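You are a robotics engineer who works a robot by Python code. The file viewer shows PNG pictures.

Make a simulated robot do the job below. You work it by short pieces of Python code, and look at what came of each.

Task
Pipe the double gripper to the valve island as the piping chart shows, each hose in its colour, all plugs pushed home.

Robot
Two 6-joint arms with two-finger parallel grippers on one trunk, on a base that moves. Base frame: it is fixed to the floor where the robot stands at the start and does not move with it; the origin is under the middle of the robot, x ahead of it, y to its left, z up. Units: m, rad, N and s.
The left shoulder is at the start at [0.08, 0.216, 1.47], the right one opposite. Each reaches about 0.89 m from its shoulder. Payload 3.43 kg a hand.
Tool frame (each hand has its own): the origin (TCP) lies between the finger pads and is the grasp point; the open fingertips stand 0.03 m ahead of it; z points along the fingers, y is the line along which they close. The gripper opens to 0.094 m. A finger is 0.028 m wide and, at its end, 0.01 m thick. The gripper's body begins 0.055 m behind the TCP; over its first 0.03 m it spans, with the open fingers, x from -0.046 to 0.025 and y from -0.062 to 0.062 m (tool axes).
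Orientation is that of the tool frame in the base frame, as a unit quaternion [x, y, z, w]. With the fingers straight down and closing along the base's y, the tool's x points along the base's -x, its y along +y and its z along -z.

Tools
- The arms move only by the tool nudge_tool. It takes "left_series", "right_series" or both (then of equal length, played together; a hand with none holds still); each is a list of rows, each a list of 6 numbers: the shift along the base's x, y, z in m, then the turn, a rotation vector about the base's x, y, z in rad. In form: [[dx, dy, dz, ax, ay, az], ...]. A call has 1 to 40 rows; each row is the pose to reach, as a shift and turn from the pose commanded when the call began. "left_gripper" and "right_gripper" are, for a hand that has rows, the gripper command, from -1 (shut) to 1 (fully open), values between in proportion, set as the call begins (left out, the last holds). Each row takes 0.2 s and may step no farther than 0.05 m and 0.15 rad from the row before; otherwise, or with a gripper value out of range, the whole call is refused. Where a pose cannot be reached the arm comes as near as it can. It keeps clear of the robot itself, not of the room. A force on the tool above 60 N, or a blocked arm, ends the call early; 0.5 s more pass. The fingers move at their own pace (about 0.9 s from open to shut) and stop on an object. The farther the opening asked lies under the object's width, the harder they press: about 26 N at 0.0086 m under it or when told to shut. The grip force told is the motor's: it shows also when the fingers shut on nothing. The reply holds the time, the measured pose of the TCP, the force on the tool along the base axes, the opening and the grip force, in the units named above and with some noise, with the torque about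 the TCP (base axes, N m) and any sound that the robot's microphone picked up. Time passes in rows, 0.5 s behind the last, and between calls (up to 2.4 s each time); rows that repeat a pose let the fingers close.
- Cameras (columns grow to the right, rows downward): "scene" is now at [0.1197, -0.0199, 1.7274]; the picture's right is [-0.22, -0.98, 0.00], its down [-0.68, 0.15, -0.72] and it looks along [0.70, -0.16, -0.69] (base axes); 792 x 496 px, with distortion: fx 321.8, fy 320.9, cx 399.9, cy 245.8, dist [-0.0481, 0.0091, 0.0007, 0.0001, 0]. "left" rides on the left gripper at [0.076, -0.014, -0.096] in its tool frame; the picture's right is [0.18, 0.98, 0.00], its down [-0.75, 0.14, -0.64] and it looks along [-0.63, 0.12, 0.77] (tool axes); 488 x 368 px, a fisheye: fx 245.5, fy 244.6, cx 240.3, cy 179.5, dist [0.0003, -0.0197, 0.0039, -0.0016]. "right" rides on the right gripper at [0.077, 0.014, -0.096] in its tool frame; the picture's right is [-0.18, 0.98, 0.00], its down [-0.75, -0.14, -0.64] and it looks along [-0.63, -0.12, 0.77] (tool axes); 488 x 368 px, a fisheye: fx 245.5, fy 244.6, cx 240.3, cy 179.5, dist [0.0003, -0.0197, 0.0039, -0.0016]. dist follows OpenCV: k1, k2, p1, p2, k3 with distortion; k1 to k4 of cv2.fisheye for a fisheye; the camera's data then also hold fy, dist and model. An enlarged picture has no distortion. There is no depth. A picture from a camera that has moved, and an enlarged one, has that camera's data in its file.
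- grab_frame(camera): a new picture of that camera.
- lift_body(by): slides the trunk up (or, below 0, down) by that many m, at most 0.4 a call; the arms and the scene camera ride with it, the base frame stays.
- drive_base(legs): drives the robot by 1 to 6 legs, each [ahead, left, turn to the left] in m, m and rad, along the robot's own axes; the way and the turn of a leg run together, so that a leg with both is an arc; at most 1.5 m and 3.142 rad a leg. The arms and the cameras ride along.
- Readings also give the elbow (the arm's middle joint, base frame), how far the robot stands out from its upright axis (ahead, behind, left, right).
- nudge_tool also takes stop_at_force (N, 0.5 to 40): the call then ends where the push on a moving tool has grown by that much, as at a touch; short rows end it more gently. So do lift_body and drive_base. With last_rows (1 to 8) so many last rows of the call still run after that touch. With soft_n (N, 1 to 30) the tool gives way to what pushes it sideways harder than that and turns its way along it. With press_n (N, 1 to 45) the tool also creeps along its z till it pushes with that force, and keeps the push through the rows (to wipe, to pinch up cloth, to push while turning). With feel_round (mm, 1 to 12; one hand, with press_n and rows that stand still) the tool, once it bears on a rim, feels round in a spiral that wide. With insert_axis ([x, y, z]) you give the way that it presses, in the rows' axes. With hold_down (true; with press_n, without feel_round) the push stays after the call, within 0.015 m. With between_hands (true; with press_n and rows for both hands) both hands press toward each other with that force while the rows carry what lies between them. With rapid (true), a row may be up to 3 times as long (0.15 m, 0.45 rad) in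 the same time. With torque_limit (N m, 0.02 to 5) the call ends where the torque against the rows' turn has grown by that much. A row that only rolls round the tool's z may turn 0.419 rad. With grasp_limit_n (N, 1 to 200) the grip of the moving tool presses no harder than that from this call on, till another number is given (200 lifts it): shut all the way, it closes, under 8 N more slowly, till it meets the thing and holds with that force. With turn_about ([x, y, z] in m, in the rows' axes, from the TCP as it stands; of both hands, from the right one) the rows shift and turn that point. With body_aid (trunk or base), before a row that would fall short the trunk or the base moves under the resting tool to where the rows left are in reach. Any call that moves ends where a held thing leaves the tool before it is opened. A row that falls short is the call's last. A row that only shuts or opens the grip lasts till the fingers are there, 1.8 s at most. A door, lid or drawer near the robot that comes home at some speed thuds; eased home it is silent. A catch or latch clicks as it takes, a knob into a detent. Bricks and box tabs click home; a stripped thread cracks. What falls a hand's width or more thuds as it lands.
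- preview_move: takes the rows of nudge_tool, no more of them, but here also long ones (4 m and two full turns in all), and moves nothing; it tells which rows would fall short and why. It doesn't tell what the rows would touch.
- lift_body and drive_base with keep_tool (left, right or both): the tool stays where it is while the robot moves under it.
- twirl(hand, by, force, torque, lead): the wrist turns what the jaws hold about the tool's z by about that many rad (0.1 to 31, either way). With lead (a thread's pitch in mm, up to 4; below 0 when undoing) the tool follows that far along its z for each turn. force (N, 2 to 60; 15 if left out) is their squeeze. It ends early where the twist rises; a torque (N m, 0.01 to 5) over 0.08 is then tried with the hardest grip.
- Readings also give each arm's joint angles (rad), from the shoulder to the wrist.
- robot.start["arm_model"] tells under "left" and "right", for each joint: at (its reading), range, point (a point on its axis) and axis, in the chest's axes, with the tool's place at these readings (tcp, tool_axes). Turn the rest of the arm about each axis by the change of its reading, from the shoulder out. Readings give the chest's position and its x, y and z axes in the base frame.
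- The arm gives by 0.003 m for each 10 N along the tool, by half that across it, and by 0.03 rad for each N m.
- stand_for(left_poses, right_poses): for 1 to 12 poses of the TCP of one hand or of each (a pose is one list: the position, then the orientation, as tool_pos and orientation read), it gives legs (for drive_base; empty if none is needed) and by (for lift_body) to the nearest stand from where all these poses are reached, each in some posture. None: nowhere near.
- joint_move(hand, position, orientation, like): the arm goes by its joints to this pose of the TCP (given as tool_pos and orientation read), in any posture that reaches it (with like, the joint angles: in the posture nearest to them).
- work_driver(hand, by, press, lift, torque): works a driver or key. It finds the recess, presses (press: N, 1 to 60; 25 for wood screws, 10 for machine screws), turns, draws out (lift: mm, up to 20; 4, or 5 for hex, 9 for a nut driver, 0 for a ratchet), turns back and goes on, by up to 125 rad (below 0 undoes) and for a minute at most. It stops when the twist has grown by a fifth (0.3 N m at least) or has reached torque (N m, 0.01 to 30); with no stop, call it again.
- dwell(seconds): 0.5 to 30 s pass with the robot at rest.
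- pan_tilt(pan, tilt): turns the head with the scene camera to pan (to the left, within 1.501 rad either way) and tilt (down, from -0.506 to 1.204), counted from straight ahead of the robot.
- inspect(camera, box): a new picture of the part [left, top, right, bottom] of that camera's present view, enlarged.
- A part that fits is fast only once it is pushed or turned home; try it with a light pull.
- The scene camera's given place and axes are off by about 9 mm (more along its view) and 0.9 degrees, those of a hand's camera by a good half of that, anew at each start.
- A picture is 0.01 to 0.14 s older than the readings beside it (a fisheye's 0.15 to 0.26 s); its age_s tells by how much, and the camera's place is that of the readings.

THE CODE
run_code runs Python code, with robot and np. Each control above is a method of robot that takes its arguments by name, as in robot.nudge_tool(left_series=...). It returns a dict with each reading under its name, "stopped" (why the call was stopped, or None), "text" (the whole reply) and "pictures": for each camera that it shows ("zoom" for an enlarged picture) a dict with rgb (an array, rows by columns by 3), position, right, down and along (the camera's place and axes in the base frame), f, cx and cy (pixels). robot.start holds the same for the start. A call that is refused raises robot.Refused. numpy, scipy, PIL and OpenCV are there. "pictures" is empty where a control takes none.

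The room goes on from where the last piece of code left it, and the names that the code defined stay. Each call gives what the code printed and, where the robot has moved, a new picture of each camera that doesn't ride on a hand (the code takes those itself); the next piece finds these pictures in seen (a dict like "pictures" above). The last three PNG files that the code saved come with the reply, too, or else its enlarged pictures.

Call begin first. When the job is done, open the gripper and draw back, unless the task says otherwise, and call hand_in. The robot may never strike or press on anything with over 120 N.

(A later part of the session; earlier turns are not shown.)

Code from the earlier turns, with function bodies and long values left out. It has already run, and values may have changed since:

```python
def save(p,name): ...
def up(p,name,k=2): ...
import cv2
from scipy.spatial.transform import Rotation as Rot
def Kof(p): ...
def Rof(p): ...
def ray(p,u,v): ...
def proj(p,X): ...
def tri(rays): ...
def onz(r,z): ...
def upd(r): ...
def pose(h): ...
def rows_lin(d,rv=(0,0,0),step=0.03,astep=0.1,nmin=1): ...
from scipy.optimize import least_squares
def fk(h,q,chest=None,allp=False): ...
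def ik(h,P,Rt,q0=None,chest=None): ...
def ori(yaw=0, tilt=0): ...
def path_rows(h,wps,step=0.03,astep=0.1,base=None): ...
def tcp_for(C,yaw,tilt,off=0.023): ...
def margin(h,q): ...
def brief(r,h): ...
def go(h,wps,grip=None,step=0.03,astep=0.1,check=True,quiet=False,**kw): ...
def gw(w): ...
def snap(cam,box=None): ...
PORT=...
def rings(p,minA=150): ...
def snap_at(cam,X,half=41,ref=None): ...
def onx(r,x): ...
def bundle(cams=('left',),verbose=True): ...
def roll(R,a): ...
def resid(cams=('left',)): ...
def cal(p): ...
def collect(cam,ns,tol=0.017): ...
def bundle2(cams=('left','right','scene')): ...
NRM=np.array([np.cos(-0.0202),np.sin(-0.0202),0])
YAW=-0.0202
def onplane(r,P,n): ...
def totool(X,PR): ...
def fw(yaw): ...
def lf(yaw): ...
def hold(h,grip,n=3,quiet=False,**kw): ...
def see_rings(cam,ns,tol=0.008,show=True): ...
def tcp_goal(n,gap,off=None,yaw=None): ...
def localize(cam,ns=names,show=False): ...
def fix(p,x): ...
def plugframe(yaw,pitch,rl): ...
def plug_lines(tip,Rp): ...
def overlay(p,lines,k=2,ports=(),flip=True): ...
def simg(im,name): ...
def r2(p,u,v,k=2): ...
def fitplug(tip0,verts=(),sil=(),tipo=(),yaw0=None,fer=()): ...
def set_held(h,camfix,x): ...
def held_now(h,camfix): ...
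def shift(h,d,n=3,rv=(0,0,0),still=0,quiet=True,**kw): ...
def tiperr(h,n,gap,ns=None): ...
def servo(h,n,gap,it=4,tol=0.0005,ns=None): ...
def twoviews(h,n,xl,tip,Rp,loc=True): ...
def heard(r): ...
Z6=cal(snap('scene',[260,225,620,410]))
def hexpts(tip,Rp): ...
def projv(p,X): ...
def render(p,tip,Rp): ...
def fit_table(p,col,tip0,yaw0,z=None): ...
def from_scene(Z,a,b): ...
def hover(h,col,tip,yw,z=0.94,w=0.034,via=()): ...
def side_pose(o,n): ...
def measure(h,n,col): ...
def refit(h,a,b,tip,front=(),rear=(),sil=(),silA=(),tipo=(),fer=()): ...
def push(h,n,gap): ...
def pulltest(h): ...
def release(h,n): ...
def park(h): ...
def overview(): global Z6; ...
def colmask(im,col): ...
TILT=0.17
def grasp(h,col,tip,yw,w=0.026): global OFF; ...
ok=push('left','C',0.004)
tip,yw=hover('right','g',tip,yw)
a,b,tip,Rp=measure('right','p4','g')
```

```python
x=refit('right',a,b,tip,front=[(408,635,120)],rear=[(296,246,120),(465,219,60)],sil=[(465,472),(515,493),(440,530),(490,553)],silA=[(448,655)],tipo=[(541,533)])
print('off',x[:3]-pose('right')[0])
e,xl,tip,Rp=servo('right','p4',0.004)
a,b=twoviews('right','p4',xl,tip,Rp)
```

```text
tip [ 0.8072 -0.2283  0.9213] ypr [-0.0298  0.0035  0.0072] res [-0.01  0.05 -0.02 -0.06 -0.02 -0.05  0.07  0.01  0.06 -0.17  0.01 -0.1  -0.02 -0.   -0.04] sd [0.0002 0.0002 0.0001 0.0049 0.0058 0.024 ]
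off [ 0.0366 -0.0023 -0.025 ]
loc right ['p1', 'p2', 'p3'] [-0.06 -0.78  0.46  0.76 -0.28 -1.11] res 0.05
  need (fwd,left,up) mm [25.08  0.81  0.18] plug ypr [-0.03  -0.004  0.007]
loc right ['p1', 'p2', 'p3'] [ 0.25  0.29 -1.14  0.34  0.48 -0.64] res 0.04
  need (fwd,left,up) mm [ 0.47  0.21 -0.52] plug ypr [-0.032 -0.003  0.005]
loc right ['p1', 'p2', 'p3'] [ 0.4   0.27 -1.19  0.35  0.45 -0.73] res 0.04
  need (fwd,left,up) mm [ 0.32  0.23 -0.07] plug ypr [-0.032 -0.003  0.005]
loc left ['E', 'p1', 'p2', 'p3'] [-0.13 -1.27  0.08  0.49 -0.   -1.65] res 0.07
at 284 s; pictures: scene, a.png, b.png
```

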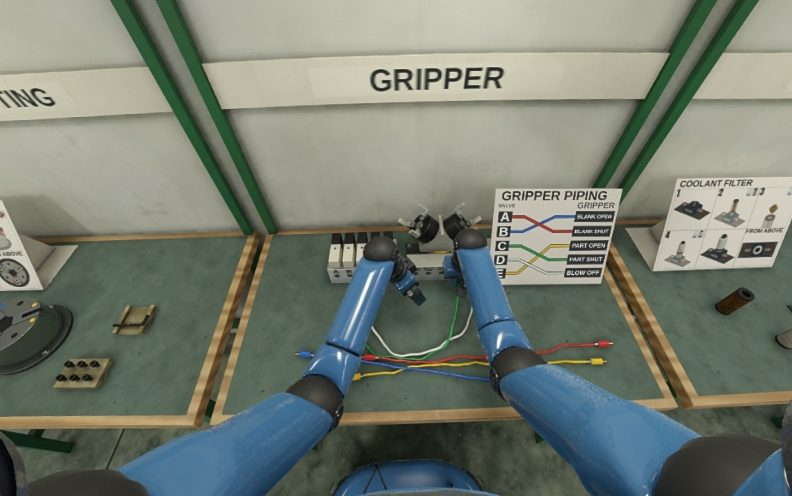

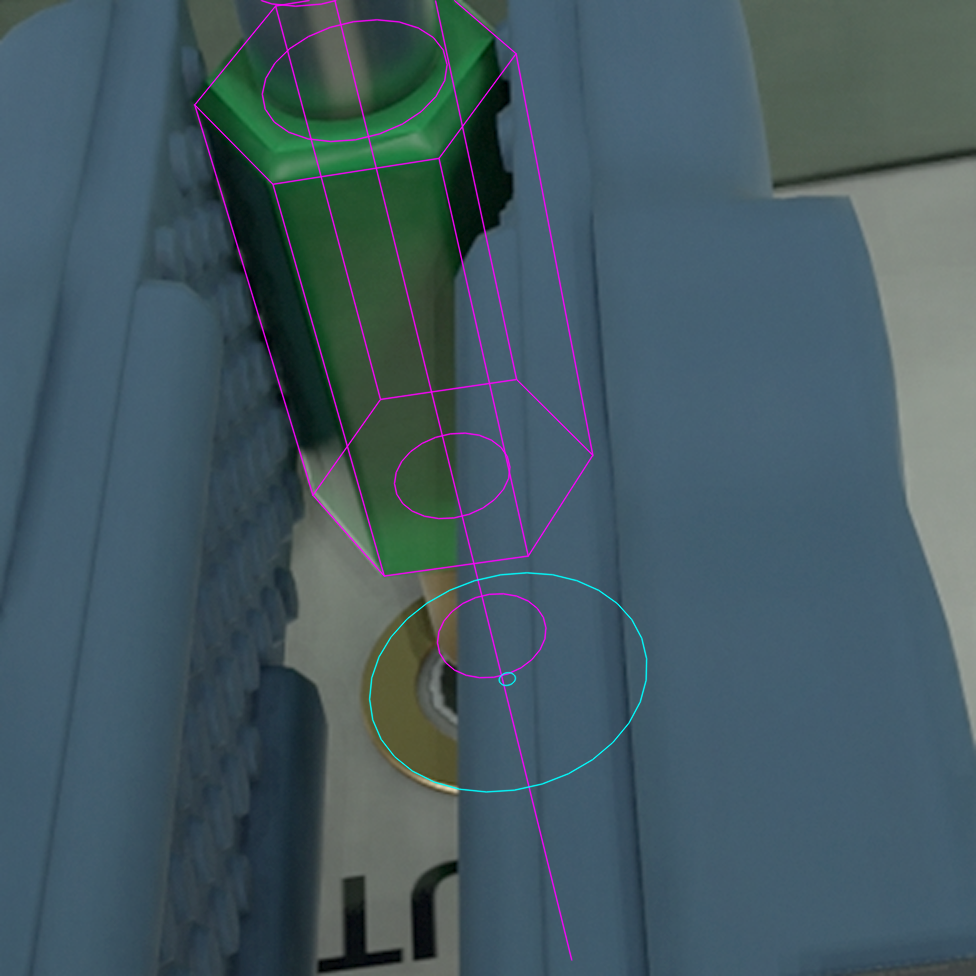

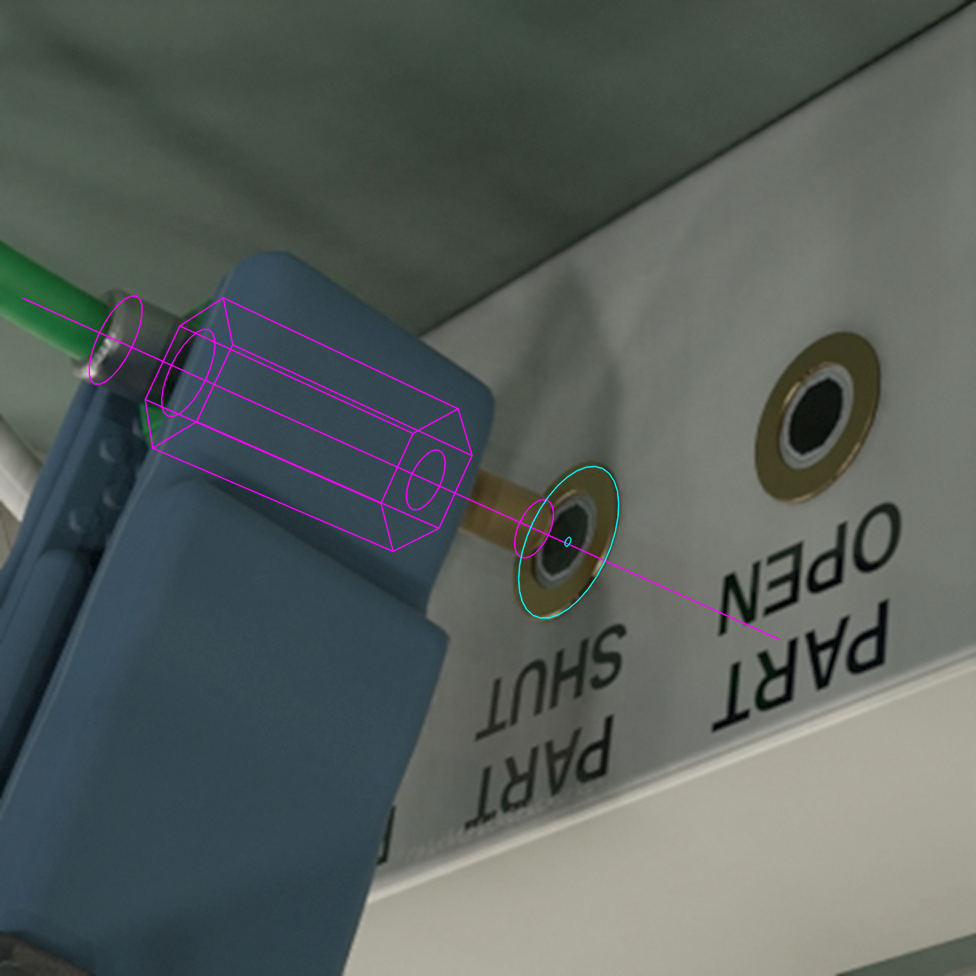

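```python
ok=push('right','p4',0.0043);print(ok)
if ok and pulltest('right'):
    release('right','p4');park('right');park('left');overview()
```

```text
0 depth 2.7 [-0.1  0.8] [-2.33 -1.14 -0.07] []
1 depth 5.9 [0. 1.] [-3.09 -0.13  0.  ] []
2 depth 7.8 [1.5 0.2] [-7.   -0.43  1.1 ] []
3 depth 12.4 [0.6 1. ] [-9.7  -0.38  0.45] ['heard: snap']
4 depth 13.6 [-0.4 -0.3] [-9.32 -0.25  1.4 ] []
5 depth 13.7 [-0.3 -0.3] [-14.46  -0.68   2.56] []
6 depth 13.7 [-0.3 -0.2] [-18.39  -1.75   3.24] []
True
pull [6.03, -1.46, -1.23] moved mm -0.91 []
unloaded [-0.09, -0.67, 1.02]
at 310 s; pictures: scene, a.png, c.png
```

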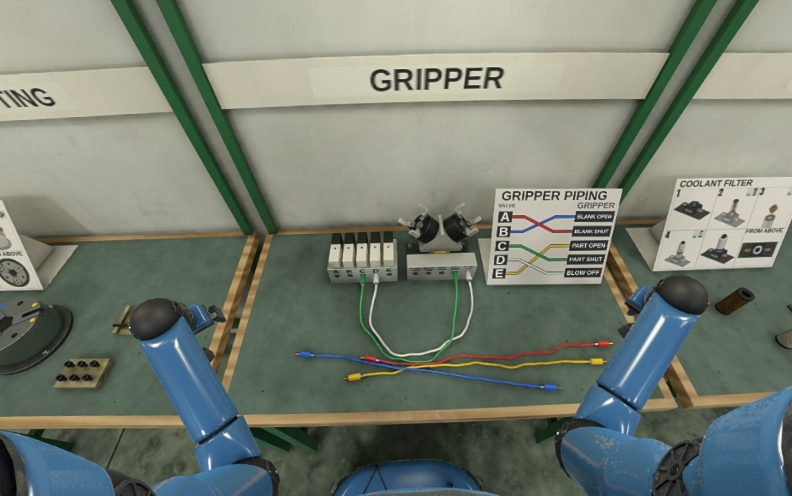

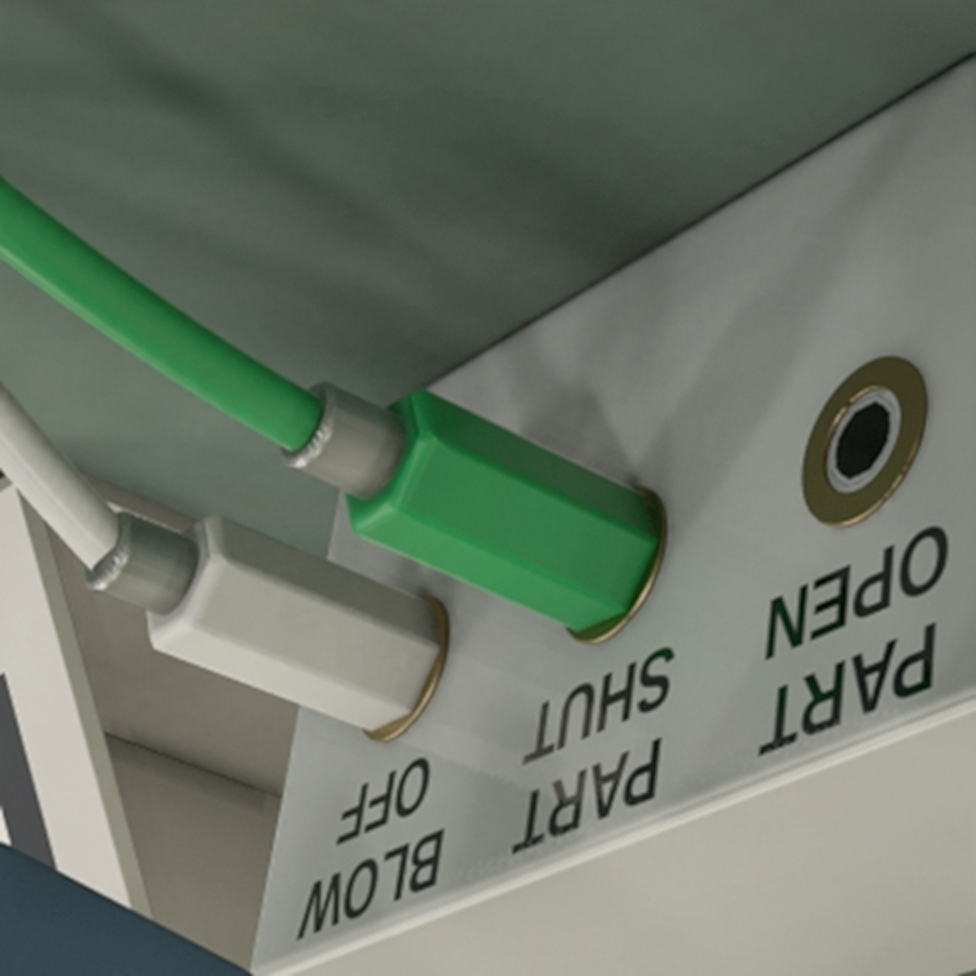

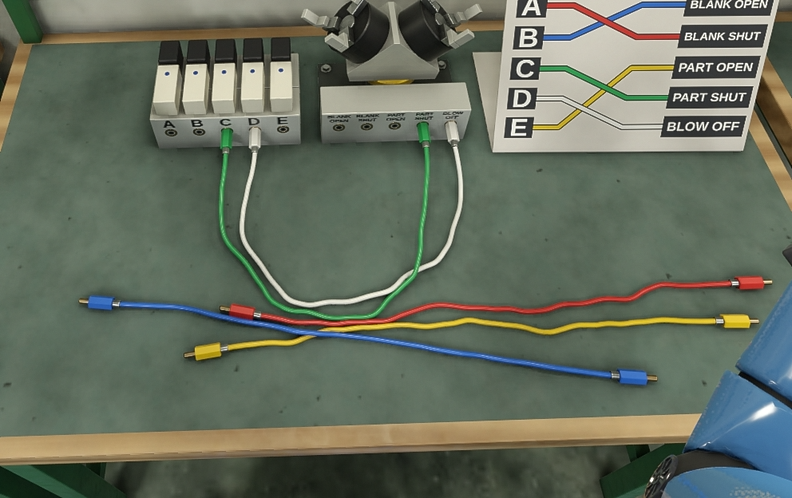

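```python
r=upd(robot.lift_body(by=0.018));print(r['chest position'],r['trunk travel left (down, up)'])
tip,yw=from_scene(Z6,(79,301),(119,304));print(tip,np.degrees(yw))
tip,yw=hover('left','b',tip,yw)
```

```text
[0.1701, -0.0493, 1.4996] [-0.834, 0.006]
[0.6181 0.2366 0.8865] 82.75273945573029
plug tip [0.6194 0.2364 0.8865] yaw 82.1 score 0.11
at 314 s; pictures: scene, a.png, b.png
```

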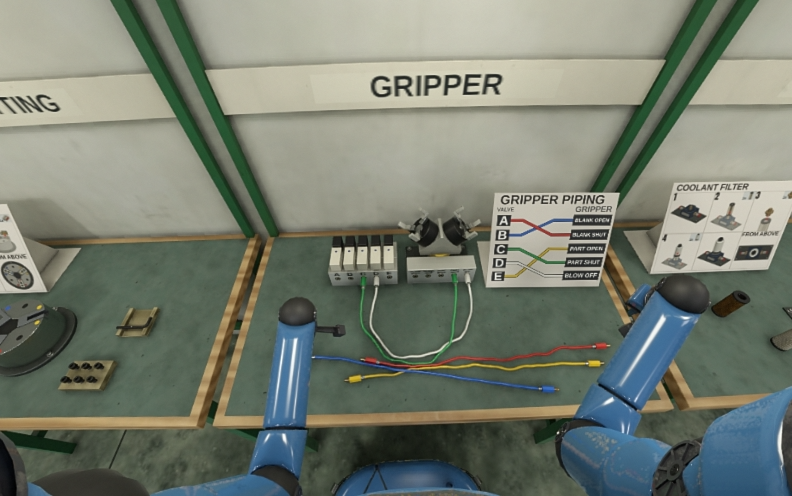

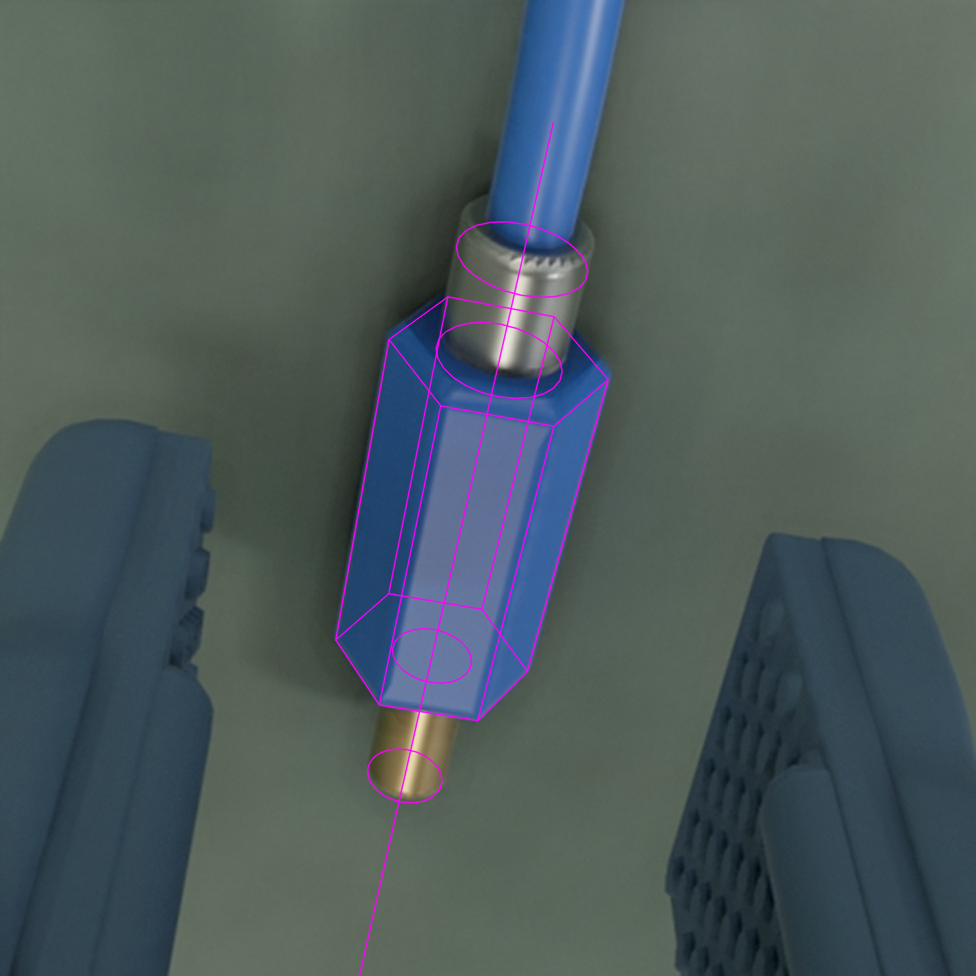

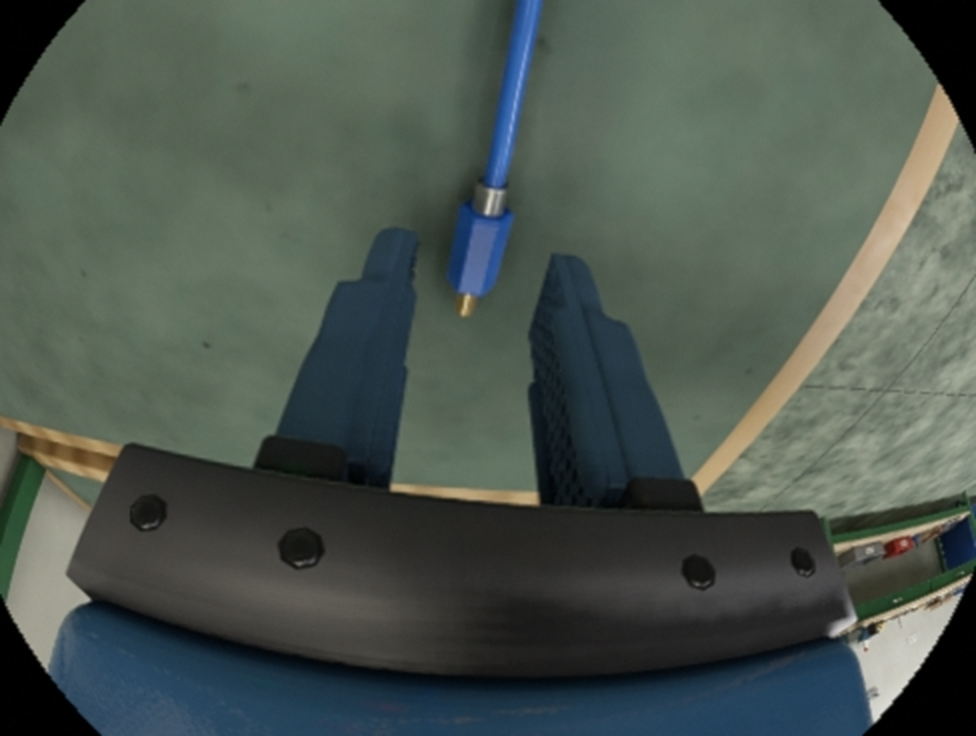

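```python
_cm2=colmask
def colmask(im,col):
    if col=='b':
        im=cv2.GaussianBlur(np.asarray(im).astype(np.float32),(0,0),1.0); R_,G,B=im[...,0],im[...,1],im[...,2]
        return (B>1.45*G)&(B>1.45*R_)&(B>30)
    return _cm2(im,col)
grasp('left','b',tip,yw)
go('left',[([0.625,0.205,0.99],ori(1.35,TILT+0.05)),([0.70,0.19,1.02],ori(0.9,TILT+0.15)),([0.75,0.12,1.0],ori(0.25,TILT+0.05)),([0.765,0.095,0.97],ori(YAW,TILT)),(tcp_goal('B',0.028),ori(YAW,TILT),3)],astep=0.08,step=0.02)
go('right',[([0.68,-0.35,1.04],ori(0.1,0.4)),side_pose('right','B')],grip=1)
a,b,tip,Rp=measure('left','B','b')
```

```text
plug tip [0.6195 0.2342 0.8865] yaw 82.5 score 0.13
  err mm [-3.  -1.2  0. ] z 0.9144 F [-0.02, -0.09, 0.06]
touch [0.6159, 0.1998, 0.9113] [0.9, 0.2, 0.6] True
plug tip [0.6197 0.2362 0.8865] yaw 82.1 score 0.16
  err mm [0.4 1.2 0. ] z 0.9113 F [-0.25, 0.2, 0.98]
left t 320.7 pos [0.616, 0.1993, 0.9114] q [-0.652, 0.753, 0.057, 0.066] F [0.3, 0.2, 0.6] w 0.0148 g 25.9 stopped: None
width 0.0148 [ 0.0366  0.     -0.0244]
left t 327.6 pos [0.7781, 0.0938, 0.947] q [0.006, 0.996, 0.002, 0.084] F [-0.6, -0.6, -0.9] w 0.0148 g 26.1 stopped: None
right t 332.4 pos [0.752, -0.0602, 1.0014] q [-0.474, 0.864, 0.083, 0.149] F [0.3, -0.1, 0.2] w 0.0942 g 0.1 stopped: None
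loc left [] [0. 0. 0. 0. 0. 0.] res None
loc right ['A', 'B', 'E', 'p1', 'p2'] [-0.44 -0.89 -0.34  1.36  0.43 -0.09] res 0.09
tip-port [-25.9411   1.0728  -1.3038] [-0.0139  0.005   0.0022]
at 333 s; pictures: scene, a.png, b.png
```

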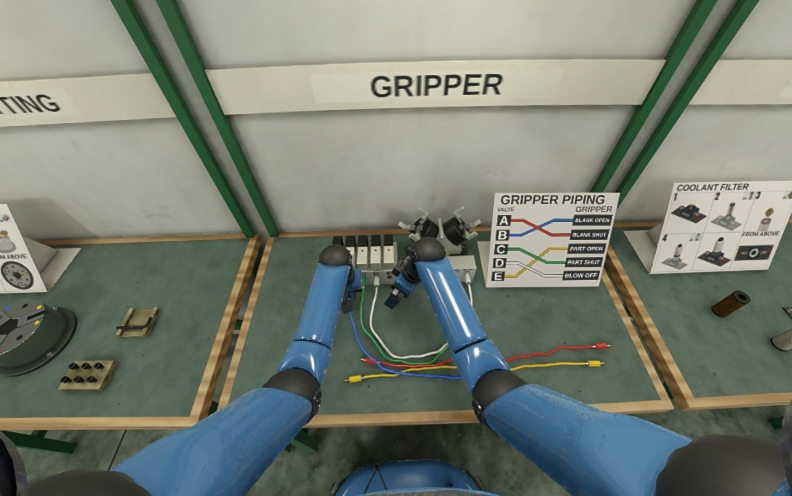

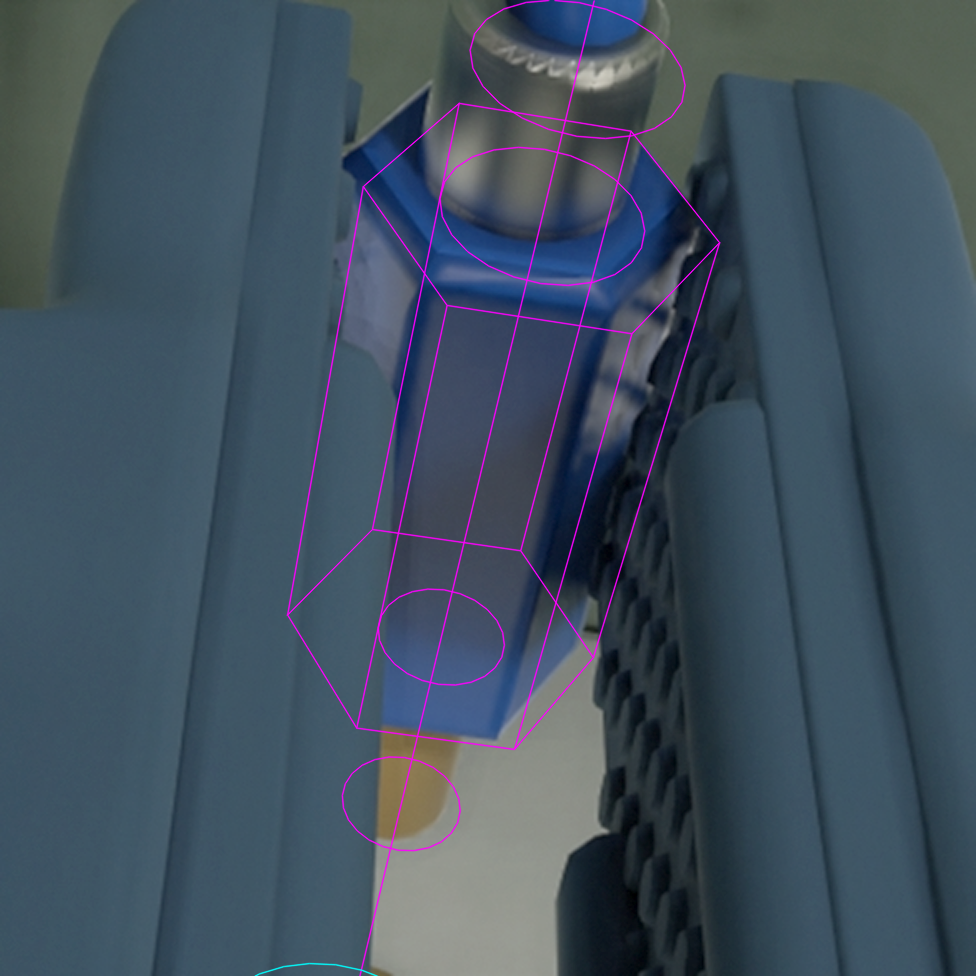

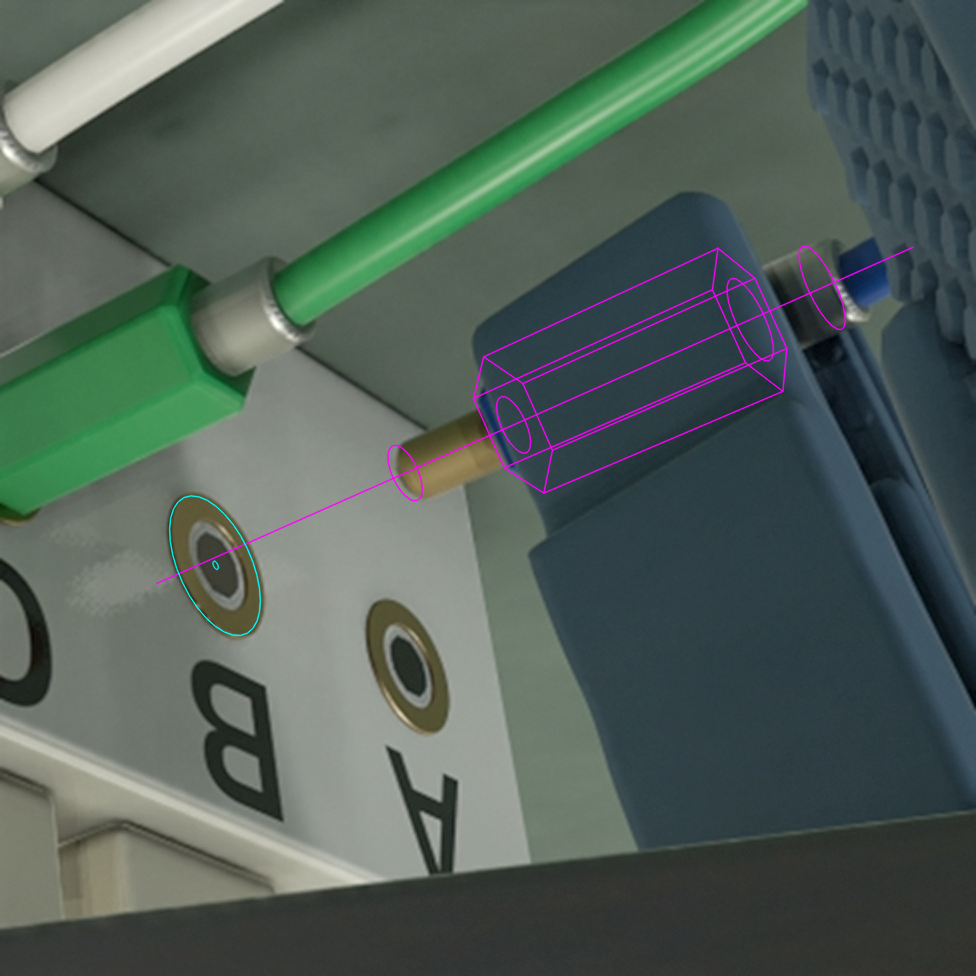

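```python
from scipy.ndimage import map_coordinates
FREE=['A','B','E','p1','p2','p3']
def ring_edges(zz,n,x):
    p=fix(zz,x); im=cv2.GaussianBlur(np.asarray(zz['rgb']).astype(np.float32),(0,0),1.0)
    s=(0.5*(im[...,0]+im[...,1])-im[...,2])/(im.mean(2)+10); rg=im[...,0]/(im[...,1]+1e-3)
    rr=np.arange(0.006,0.0118,0.0001); out=[]
    for a in np.linspace(0,2*np.pi,72,endpoint=False):
        X=PORT[n]+np.outer(rr,np.cos(a)*lf(YAW)+np.sin(a)*np.array([0,0,1.])); uv=projv(p,X)
        if uv.min()<2 or uv.max()>485: continue
        pr=map_coordinates(s,[uv[:,1],uv[:,0]],order=1); g=map_coordinates(rg,[uv[:,1],uv[:,0]],order=1)
        for i in range(len(rr)-9,8,-1):
            if pr[i]>0.33>=pr[i+1]:
                if np.median(pr[i-8:i])>0.4 and np.median(g[i-8:i])>0.93 and -0.06<pr[i+4:i+9].min() and pr[i+4:i+9].max()<0.28:
                    t=(pr[i]-0.33)/(pr[i]-pr[i+1]); out.append(ray(zz,*(uv[i]+t*(uv[i+1]-uv[i]))))
                break
    return out
def localize(cam,ns=None,show=False):
    ref=cal(snap(cam)); Z={}
    for n in FREE:
        u,v=proj(ref,PORT[n])
        if 60<u<428 and 30<v<270: Z[n]=cal(snap_at(cam,PORT[n],ref=ref))
    x=np.r_[np.zeros(6),0.0087]
    for it in range(2):
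        E={n:ring_edges(z_,n,x[:6]) for n,z_ in Z.items()}; E={n:(e[0][0],np.array([q[1] for q in e])) for n,e in E.items() if len(e)>=10}
        def f(x):
            res=[]
            for n,(o,D) in E.items():
                o=o+x[:3];D=Rot.from_rotvec(x[3:6]).apply(D); X=o+D*(((PORT[n]-o)@NRM)/(D@NRM))[:,None]
                res+=list((np.linalg.norm(X-PORT[n],axis=1)-x[6])*np.abs(D@NRM)/0.0003)
            return np.r_[res,x[:3]/0.001,x[3:6]/0.002,(x[6]-0.0087)/0.00008]
        s=least_squares(f,x,x_scale=0.001,loss='soft_l1'); x=s.x
    print('loc',cam,{n:len(e[1]) for n,e in E.items()},(x*1000).round(2),'rms',np.sqrt((s.fun[:-7]**2).mean()).round(2)*0.3 if E else None)
    return x[:6]
localize('right');xl=localize('left')
a2=fix(a,xl)
x=refit('left',a2,b,tip,front=[(497,740,60)],rear=[(420,288,120),(610,315,60)],sil=[(425,431),(470,414),(440,492),(490,472)],silA=[(456,760)],tipo=[(398,468)])
print('off',x[:3]-pose('left')[0])
e,xl,tip,Rp=servo('left','B',0.004)
a,b=twoviews('left','B',xl,tip,Rp)
```

```text
loc right {'A': 63, 'B': 72, 'E': 69, 'p1': 72, 'p2': 72} [-0.43 -1.23 -0.15  1.19  0.39  0.42  8.72] rms 0.075
loc left {'B': 29, 'E': 72} [-0.29 -0.14  0.25  0.79 -0.08 -0.54  8.81] rms 0.042
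tip [0.8154 0.0922 0.9214] ypr [-0.0093  0.0009 -0.0055] res [ 0.    0.05  0.01 -0.05  0.01 -0.05  0.02  0.02  0.02  0.19 -0.18 -0.08  0.15  0.02 -0.06] sd [0.0002 0.0002 0.0001 0.0049 0.0056 0.0238]
off [ 0.0375 -0.0016 -0.0254]
loc left {'B': 29, 'E': 72} [-0.22  0.06  0.26  0.66 -0.12 -0.25  8.82] rms 0.039
  need (fwd,left,up) mm [23.43  0.63  0.18] plug ypr [-0.009 -0.001 -0.005]
loc left {'B': 27, 'E': 72} [-0.    0.08 -0.38 -0.08  0.07  0.54  8.82] rms 0.045
  need (fwd,left,up) mm [ 0.17 -0.57  0.38] plug ypr [-0.011 -0.001 -0.007]
loc left {'B': 29, 'E': 72} [ 0.81  0.36  0.36 -0.12 -0.54  0.86  8.81] rms 0.048
  need (fwd,left,up) mm [-0.28  0.37  0.33] plug ypr [-0.01  -0.001 -0.007]
loc right {'B': 62, 'E': 70, 'p1': 72, 'p2': 72} [-0.51 -1.02 -0.12  0.93  0.36  0.05  8.75] rms 0.081
at 336 s; pictures: scene, a.png, b.png
```

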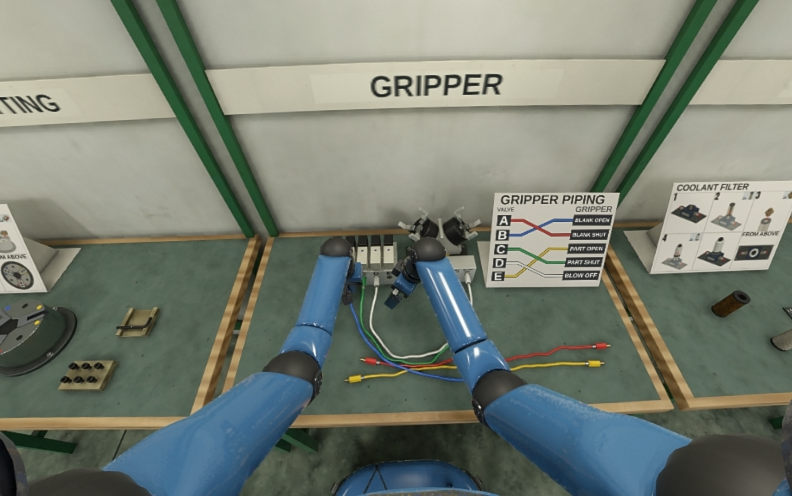

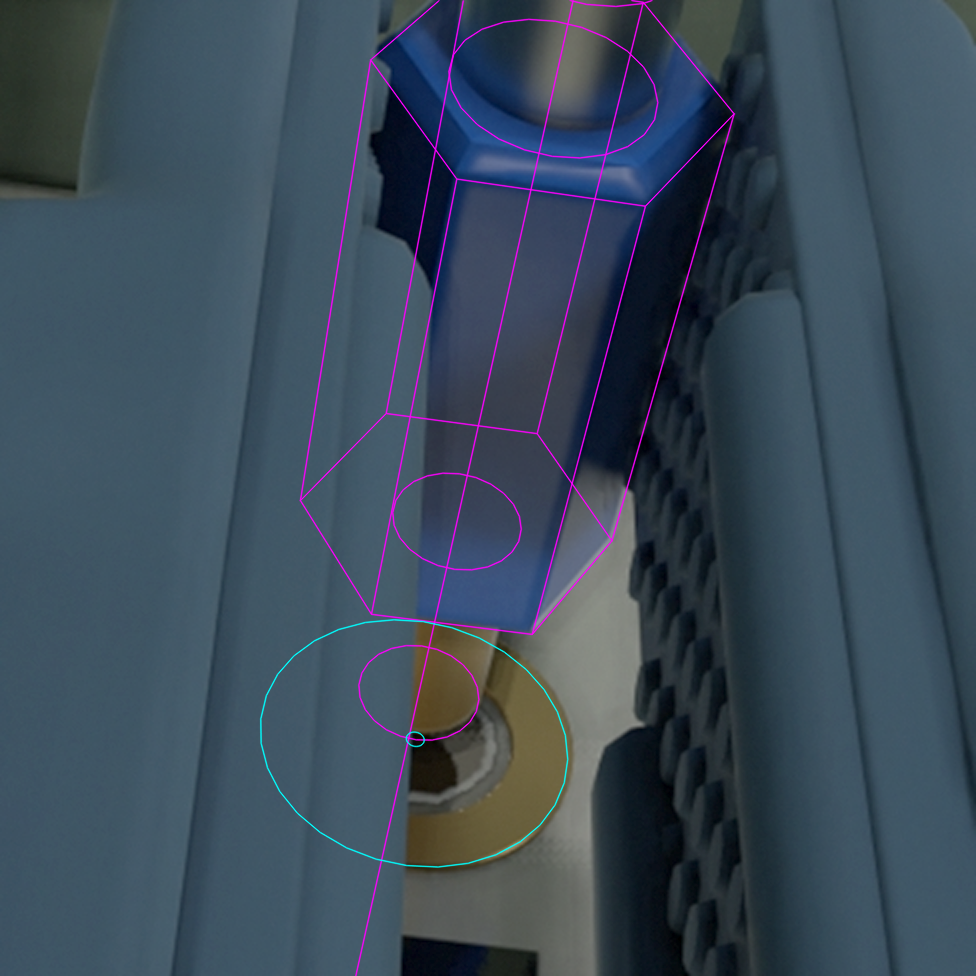

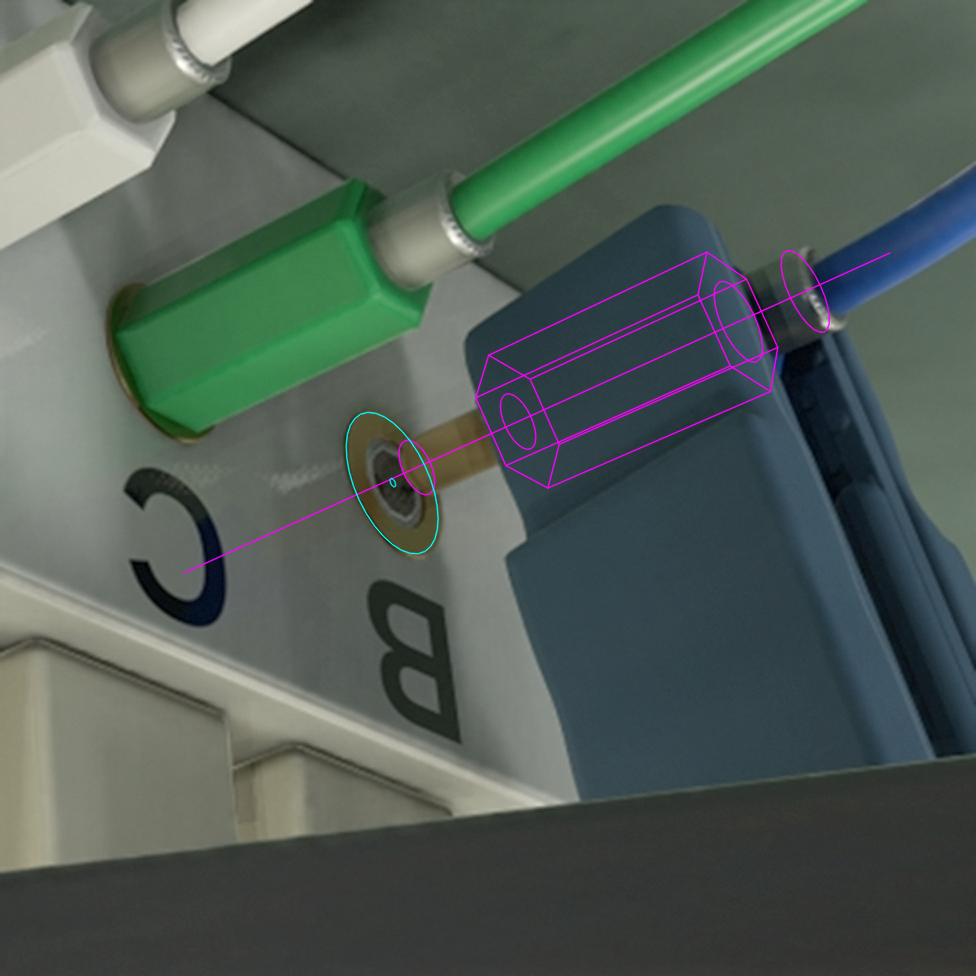

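```python
shift('left',[0,0.0002,0.0002],n=1)
ok=push('left','B',0.0037);print(ok)
if ok and pulltest('left'):
    FREE.remove('B');release('left','B');park('right');park('left');overview()
```

```text
0 depth 4.5 [-1.   0.8] [-2.53  2.15  0.94] []
1 depth 6.4 [0.6 1.3] [-4.08  2.37  1.11] []
2 depth 9.2 [1.7 1.1] [-8.    0.98  1.63] []
3 depth 13.8 [0.6 0.9] [-10.3    2.79   2.09] ['heard: snap']
4 depth 13.5 [1.8 1.9] [-10.87   2.66   2.55] []
5 depth 13.6 [1.8 1.9] [-14.9    2.81   2.74] []
True
pull [7.31, 1.99, -2.15] moved mm -0.5 []
unloaded [-2.64, 2.7, 1.11]
at 363 s; pictures: scene, a.png, c.png
```

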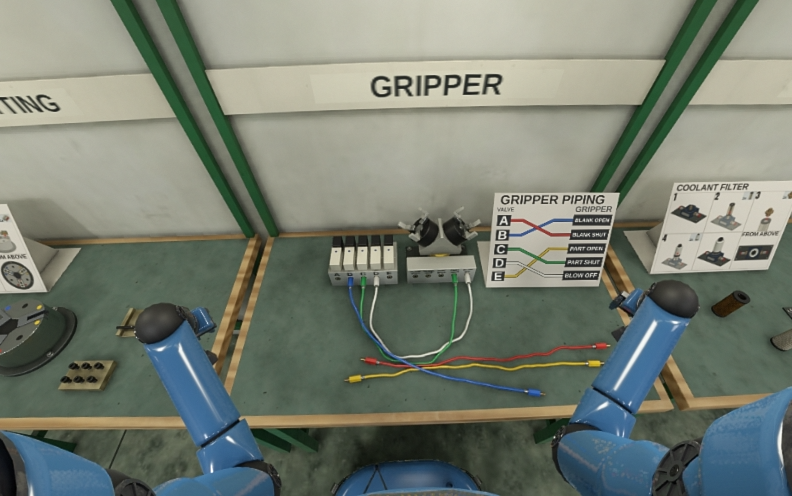

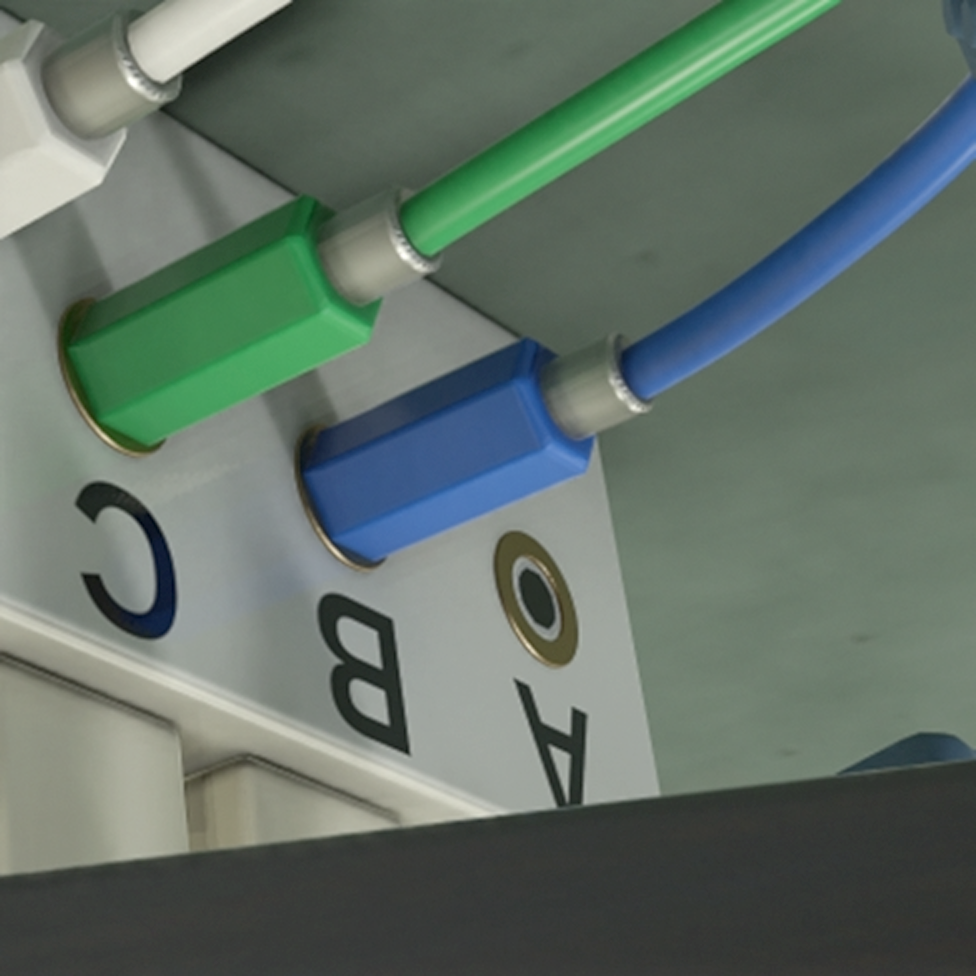

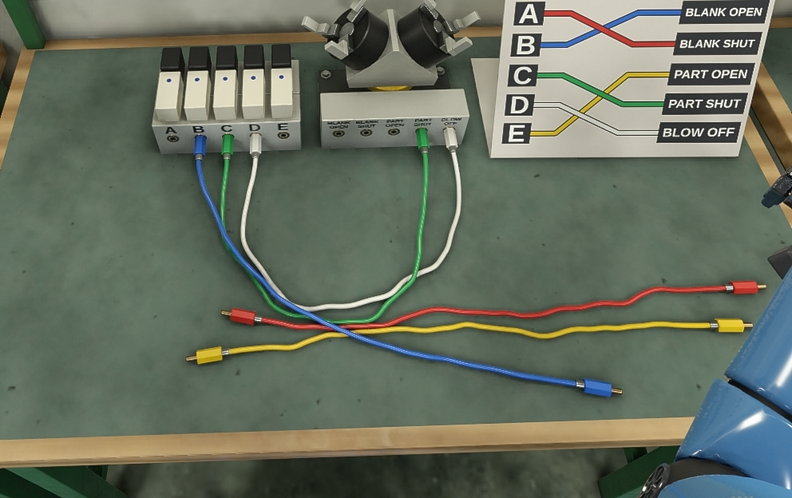

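```python
tip,yw=from_scene(Z6,(222,313),(261,320));print(tip,np.degrees(yw))
tip,yw=hover('left','r',tip,yw,via=[([0.62,0.2,1.0],ori(1.0,0.3))])
```

```text
[0.599  0.0575 0.8865] 76.99979256091183
plug tip [0.6016 0.0589 0.8865] yaw 76.8 score 0.79
at 367 s; pictures: scene, a.png, b.png
```

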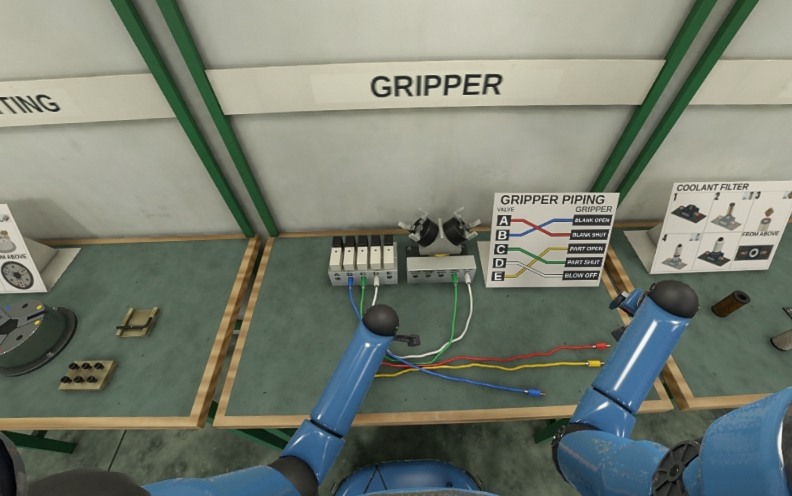

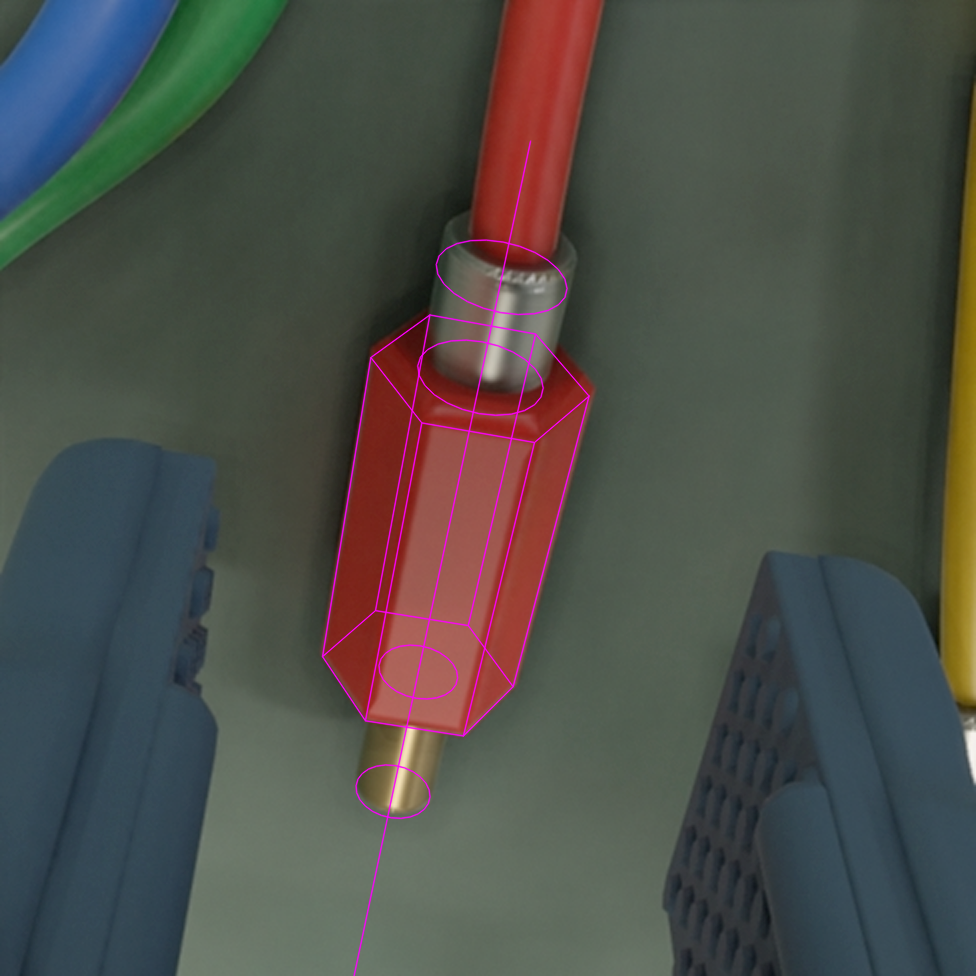

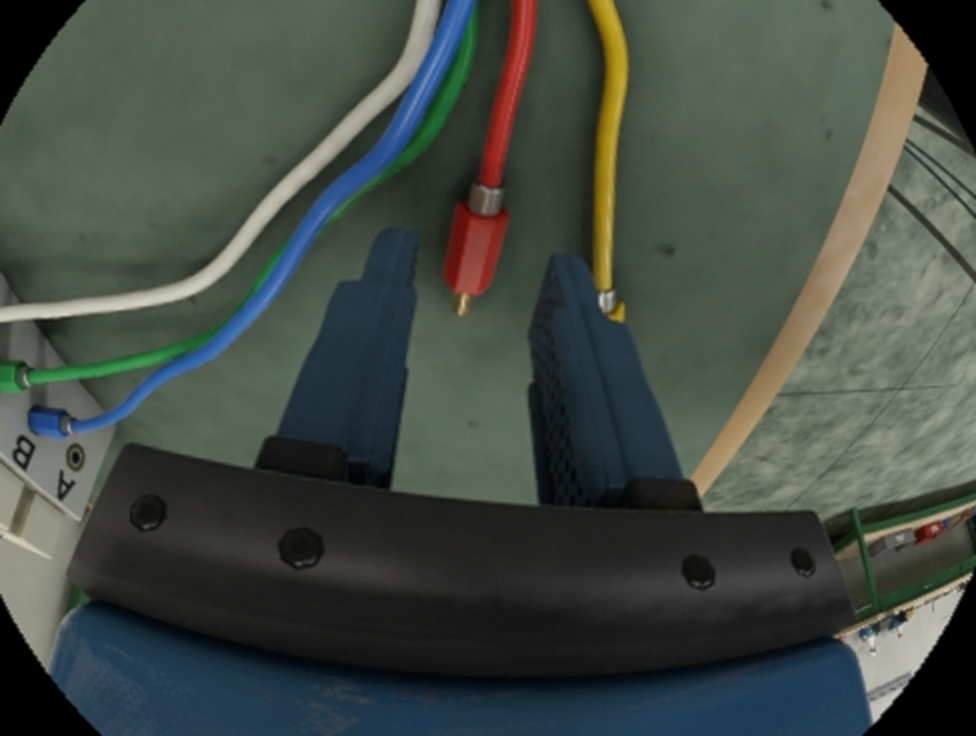

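```python
grasp('left','r',tip,yw)
go('left',[([0.605,0.08,0.955],ori(1.25,TILT)),([0.65,0.16,0.975],ori(0.9,TILT)),([0.735,0.15,0.975],ori(0.25,TILT)),([0.765,0.135,0.96],ori(YAW,TILT)),(tcp_goal('A',0.028),ori(YAW,TILT),3)],astep=0.08,step=0.015)
overview()
go('right',[([0.68,-0.35,1.04],ori(0.1,0.4)),side_pose('right','A')],grip=1)
a,b,tip,Rp=measure('left','A','r')
```

```text
plug tip [0.6018 0.0574 0.8865] yaw 76.6 score 0.33
  err mm [-2.  -0.9  0. ] z 0.9154 F [-0.22, 0.23, -0.25]
touch [0.5938, 0.0229, 0.9124] [-0.4, 1.3, 0.9] True
plug tip [0.6007 0.0562 0.8865] yaw 76.6 score 0.3
  err mm [-2.2  1.   0. ] z 0.9124 F [-0.55, 0.34, 1.13]
plug tip [0.6006 0.0595 0.8865] yaw 77.3 score 0.28
  err mm [ 2.5 -0.3  0. ] z 0.9121 F [-0.24, 0.95, 0.93]
left t 374.9 pos [0.5919, 0.0217, 0.9121] q [-0.618, 0.782, 0.053, 0.065] F [-0.7, 0.1, 1.0] w 0.0148 g 25.7 stopped: None
width 0.0148 [ 0.0387  0.     -0.0251]
left t 382.4 pos [0.7777, 0.1334, 0.9449] q [0.009, 0.996, -0.001, 0.085] F [-0.6, -0.2, 0.0] w 0.0148 g 25.8 stopped: None
right t 388.7 pos [0.7538, -0.0207, 1.0015] q [-0.471, 0.865, 0.083, 0.151] F [0.6, 0.1, -0.6] w 0.0942 g 0.0 stopped: None
loc left {'A': 30} [ 0.56 -0.5   0.27 -0.17 -0.5  -0.29  8.73] rms 0.054
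loc right {'A': 72, 'E': 58, 'p1': 72} [ 1.43 -0.85 -0.11  1.62 -0.3   1.58  8.74] rms 0.105
tip-port [-25.836    2.1483  -1.0718] [-0.0171 -0.003  -0.0035]
at 389 s; pictures: scene, c.png, a.png, b.png
```

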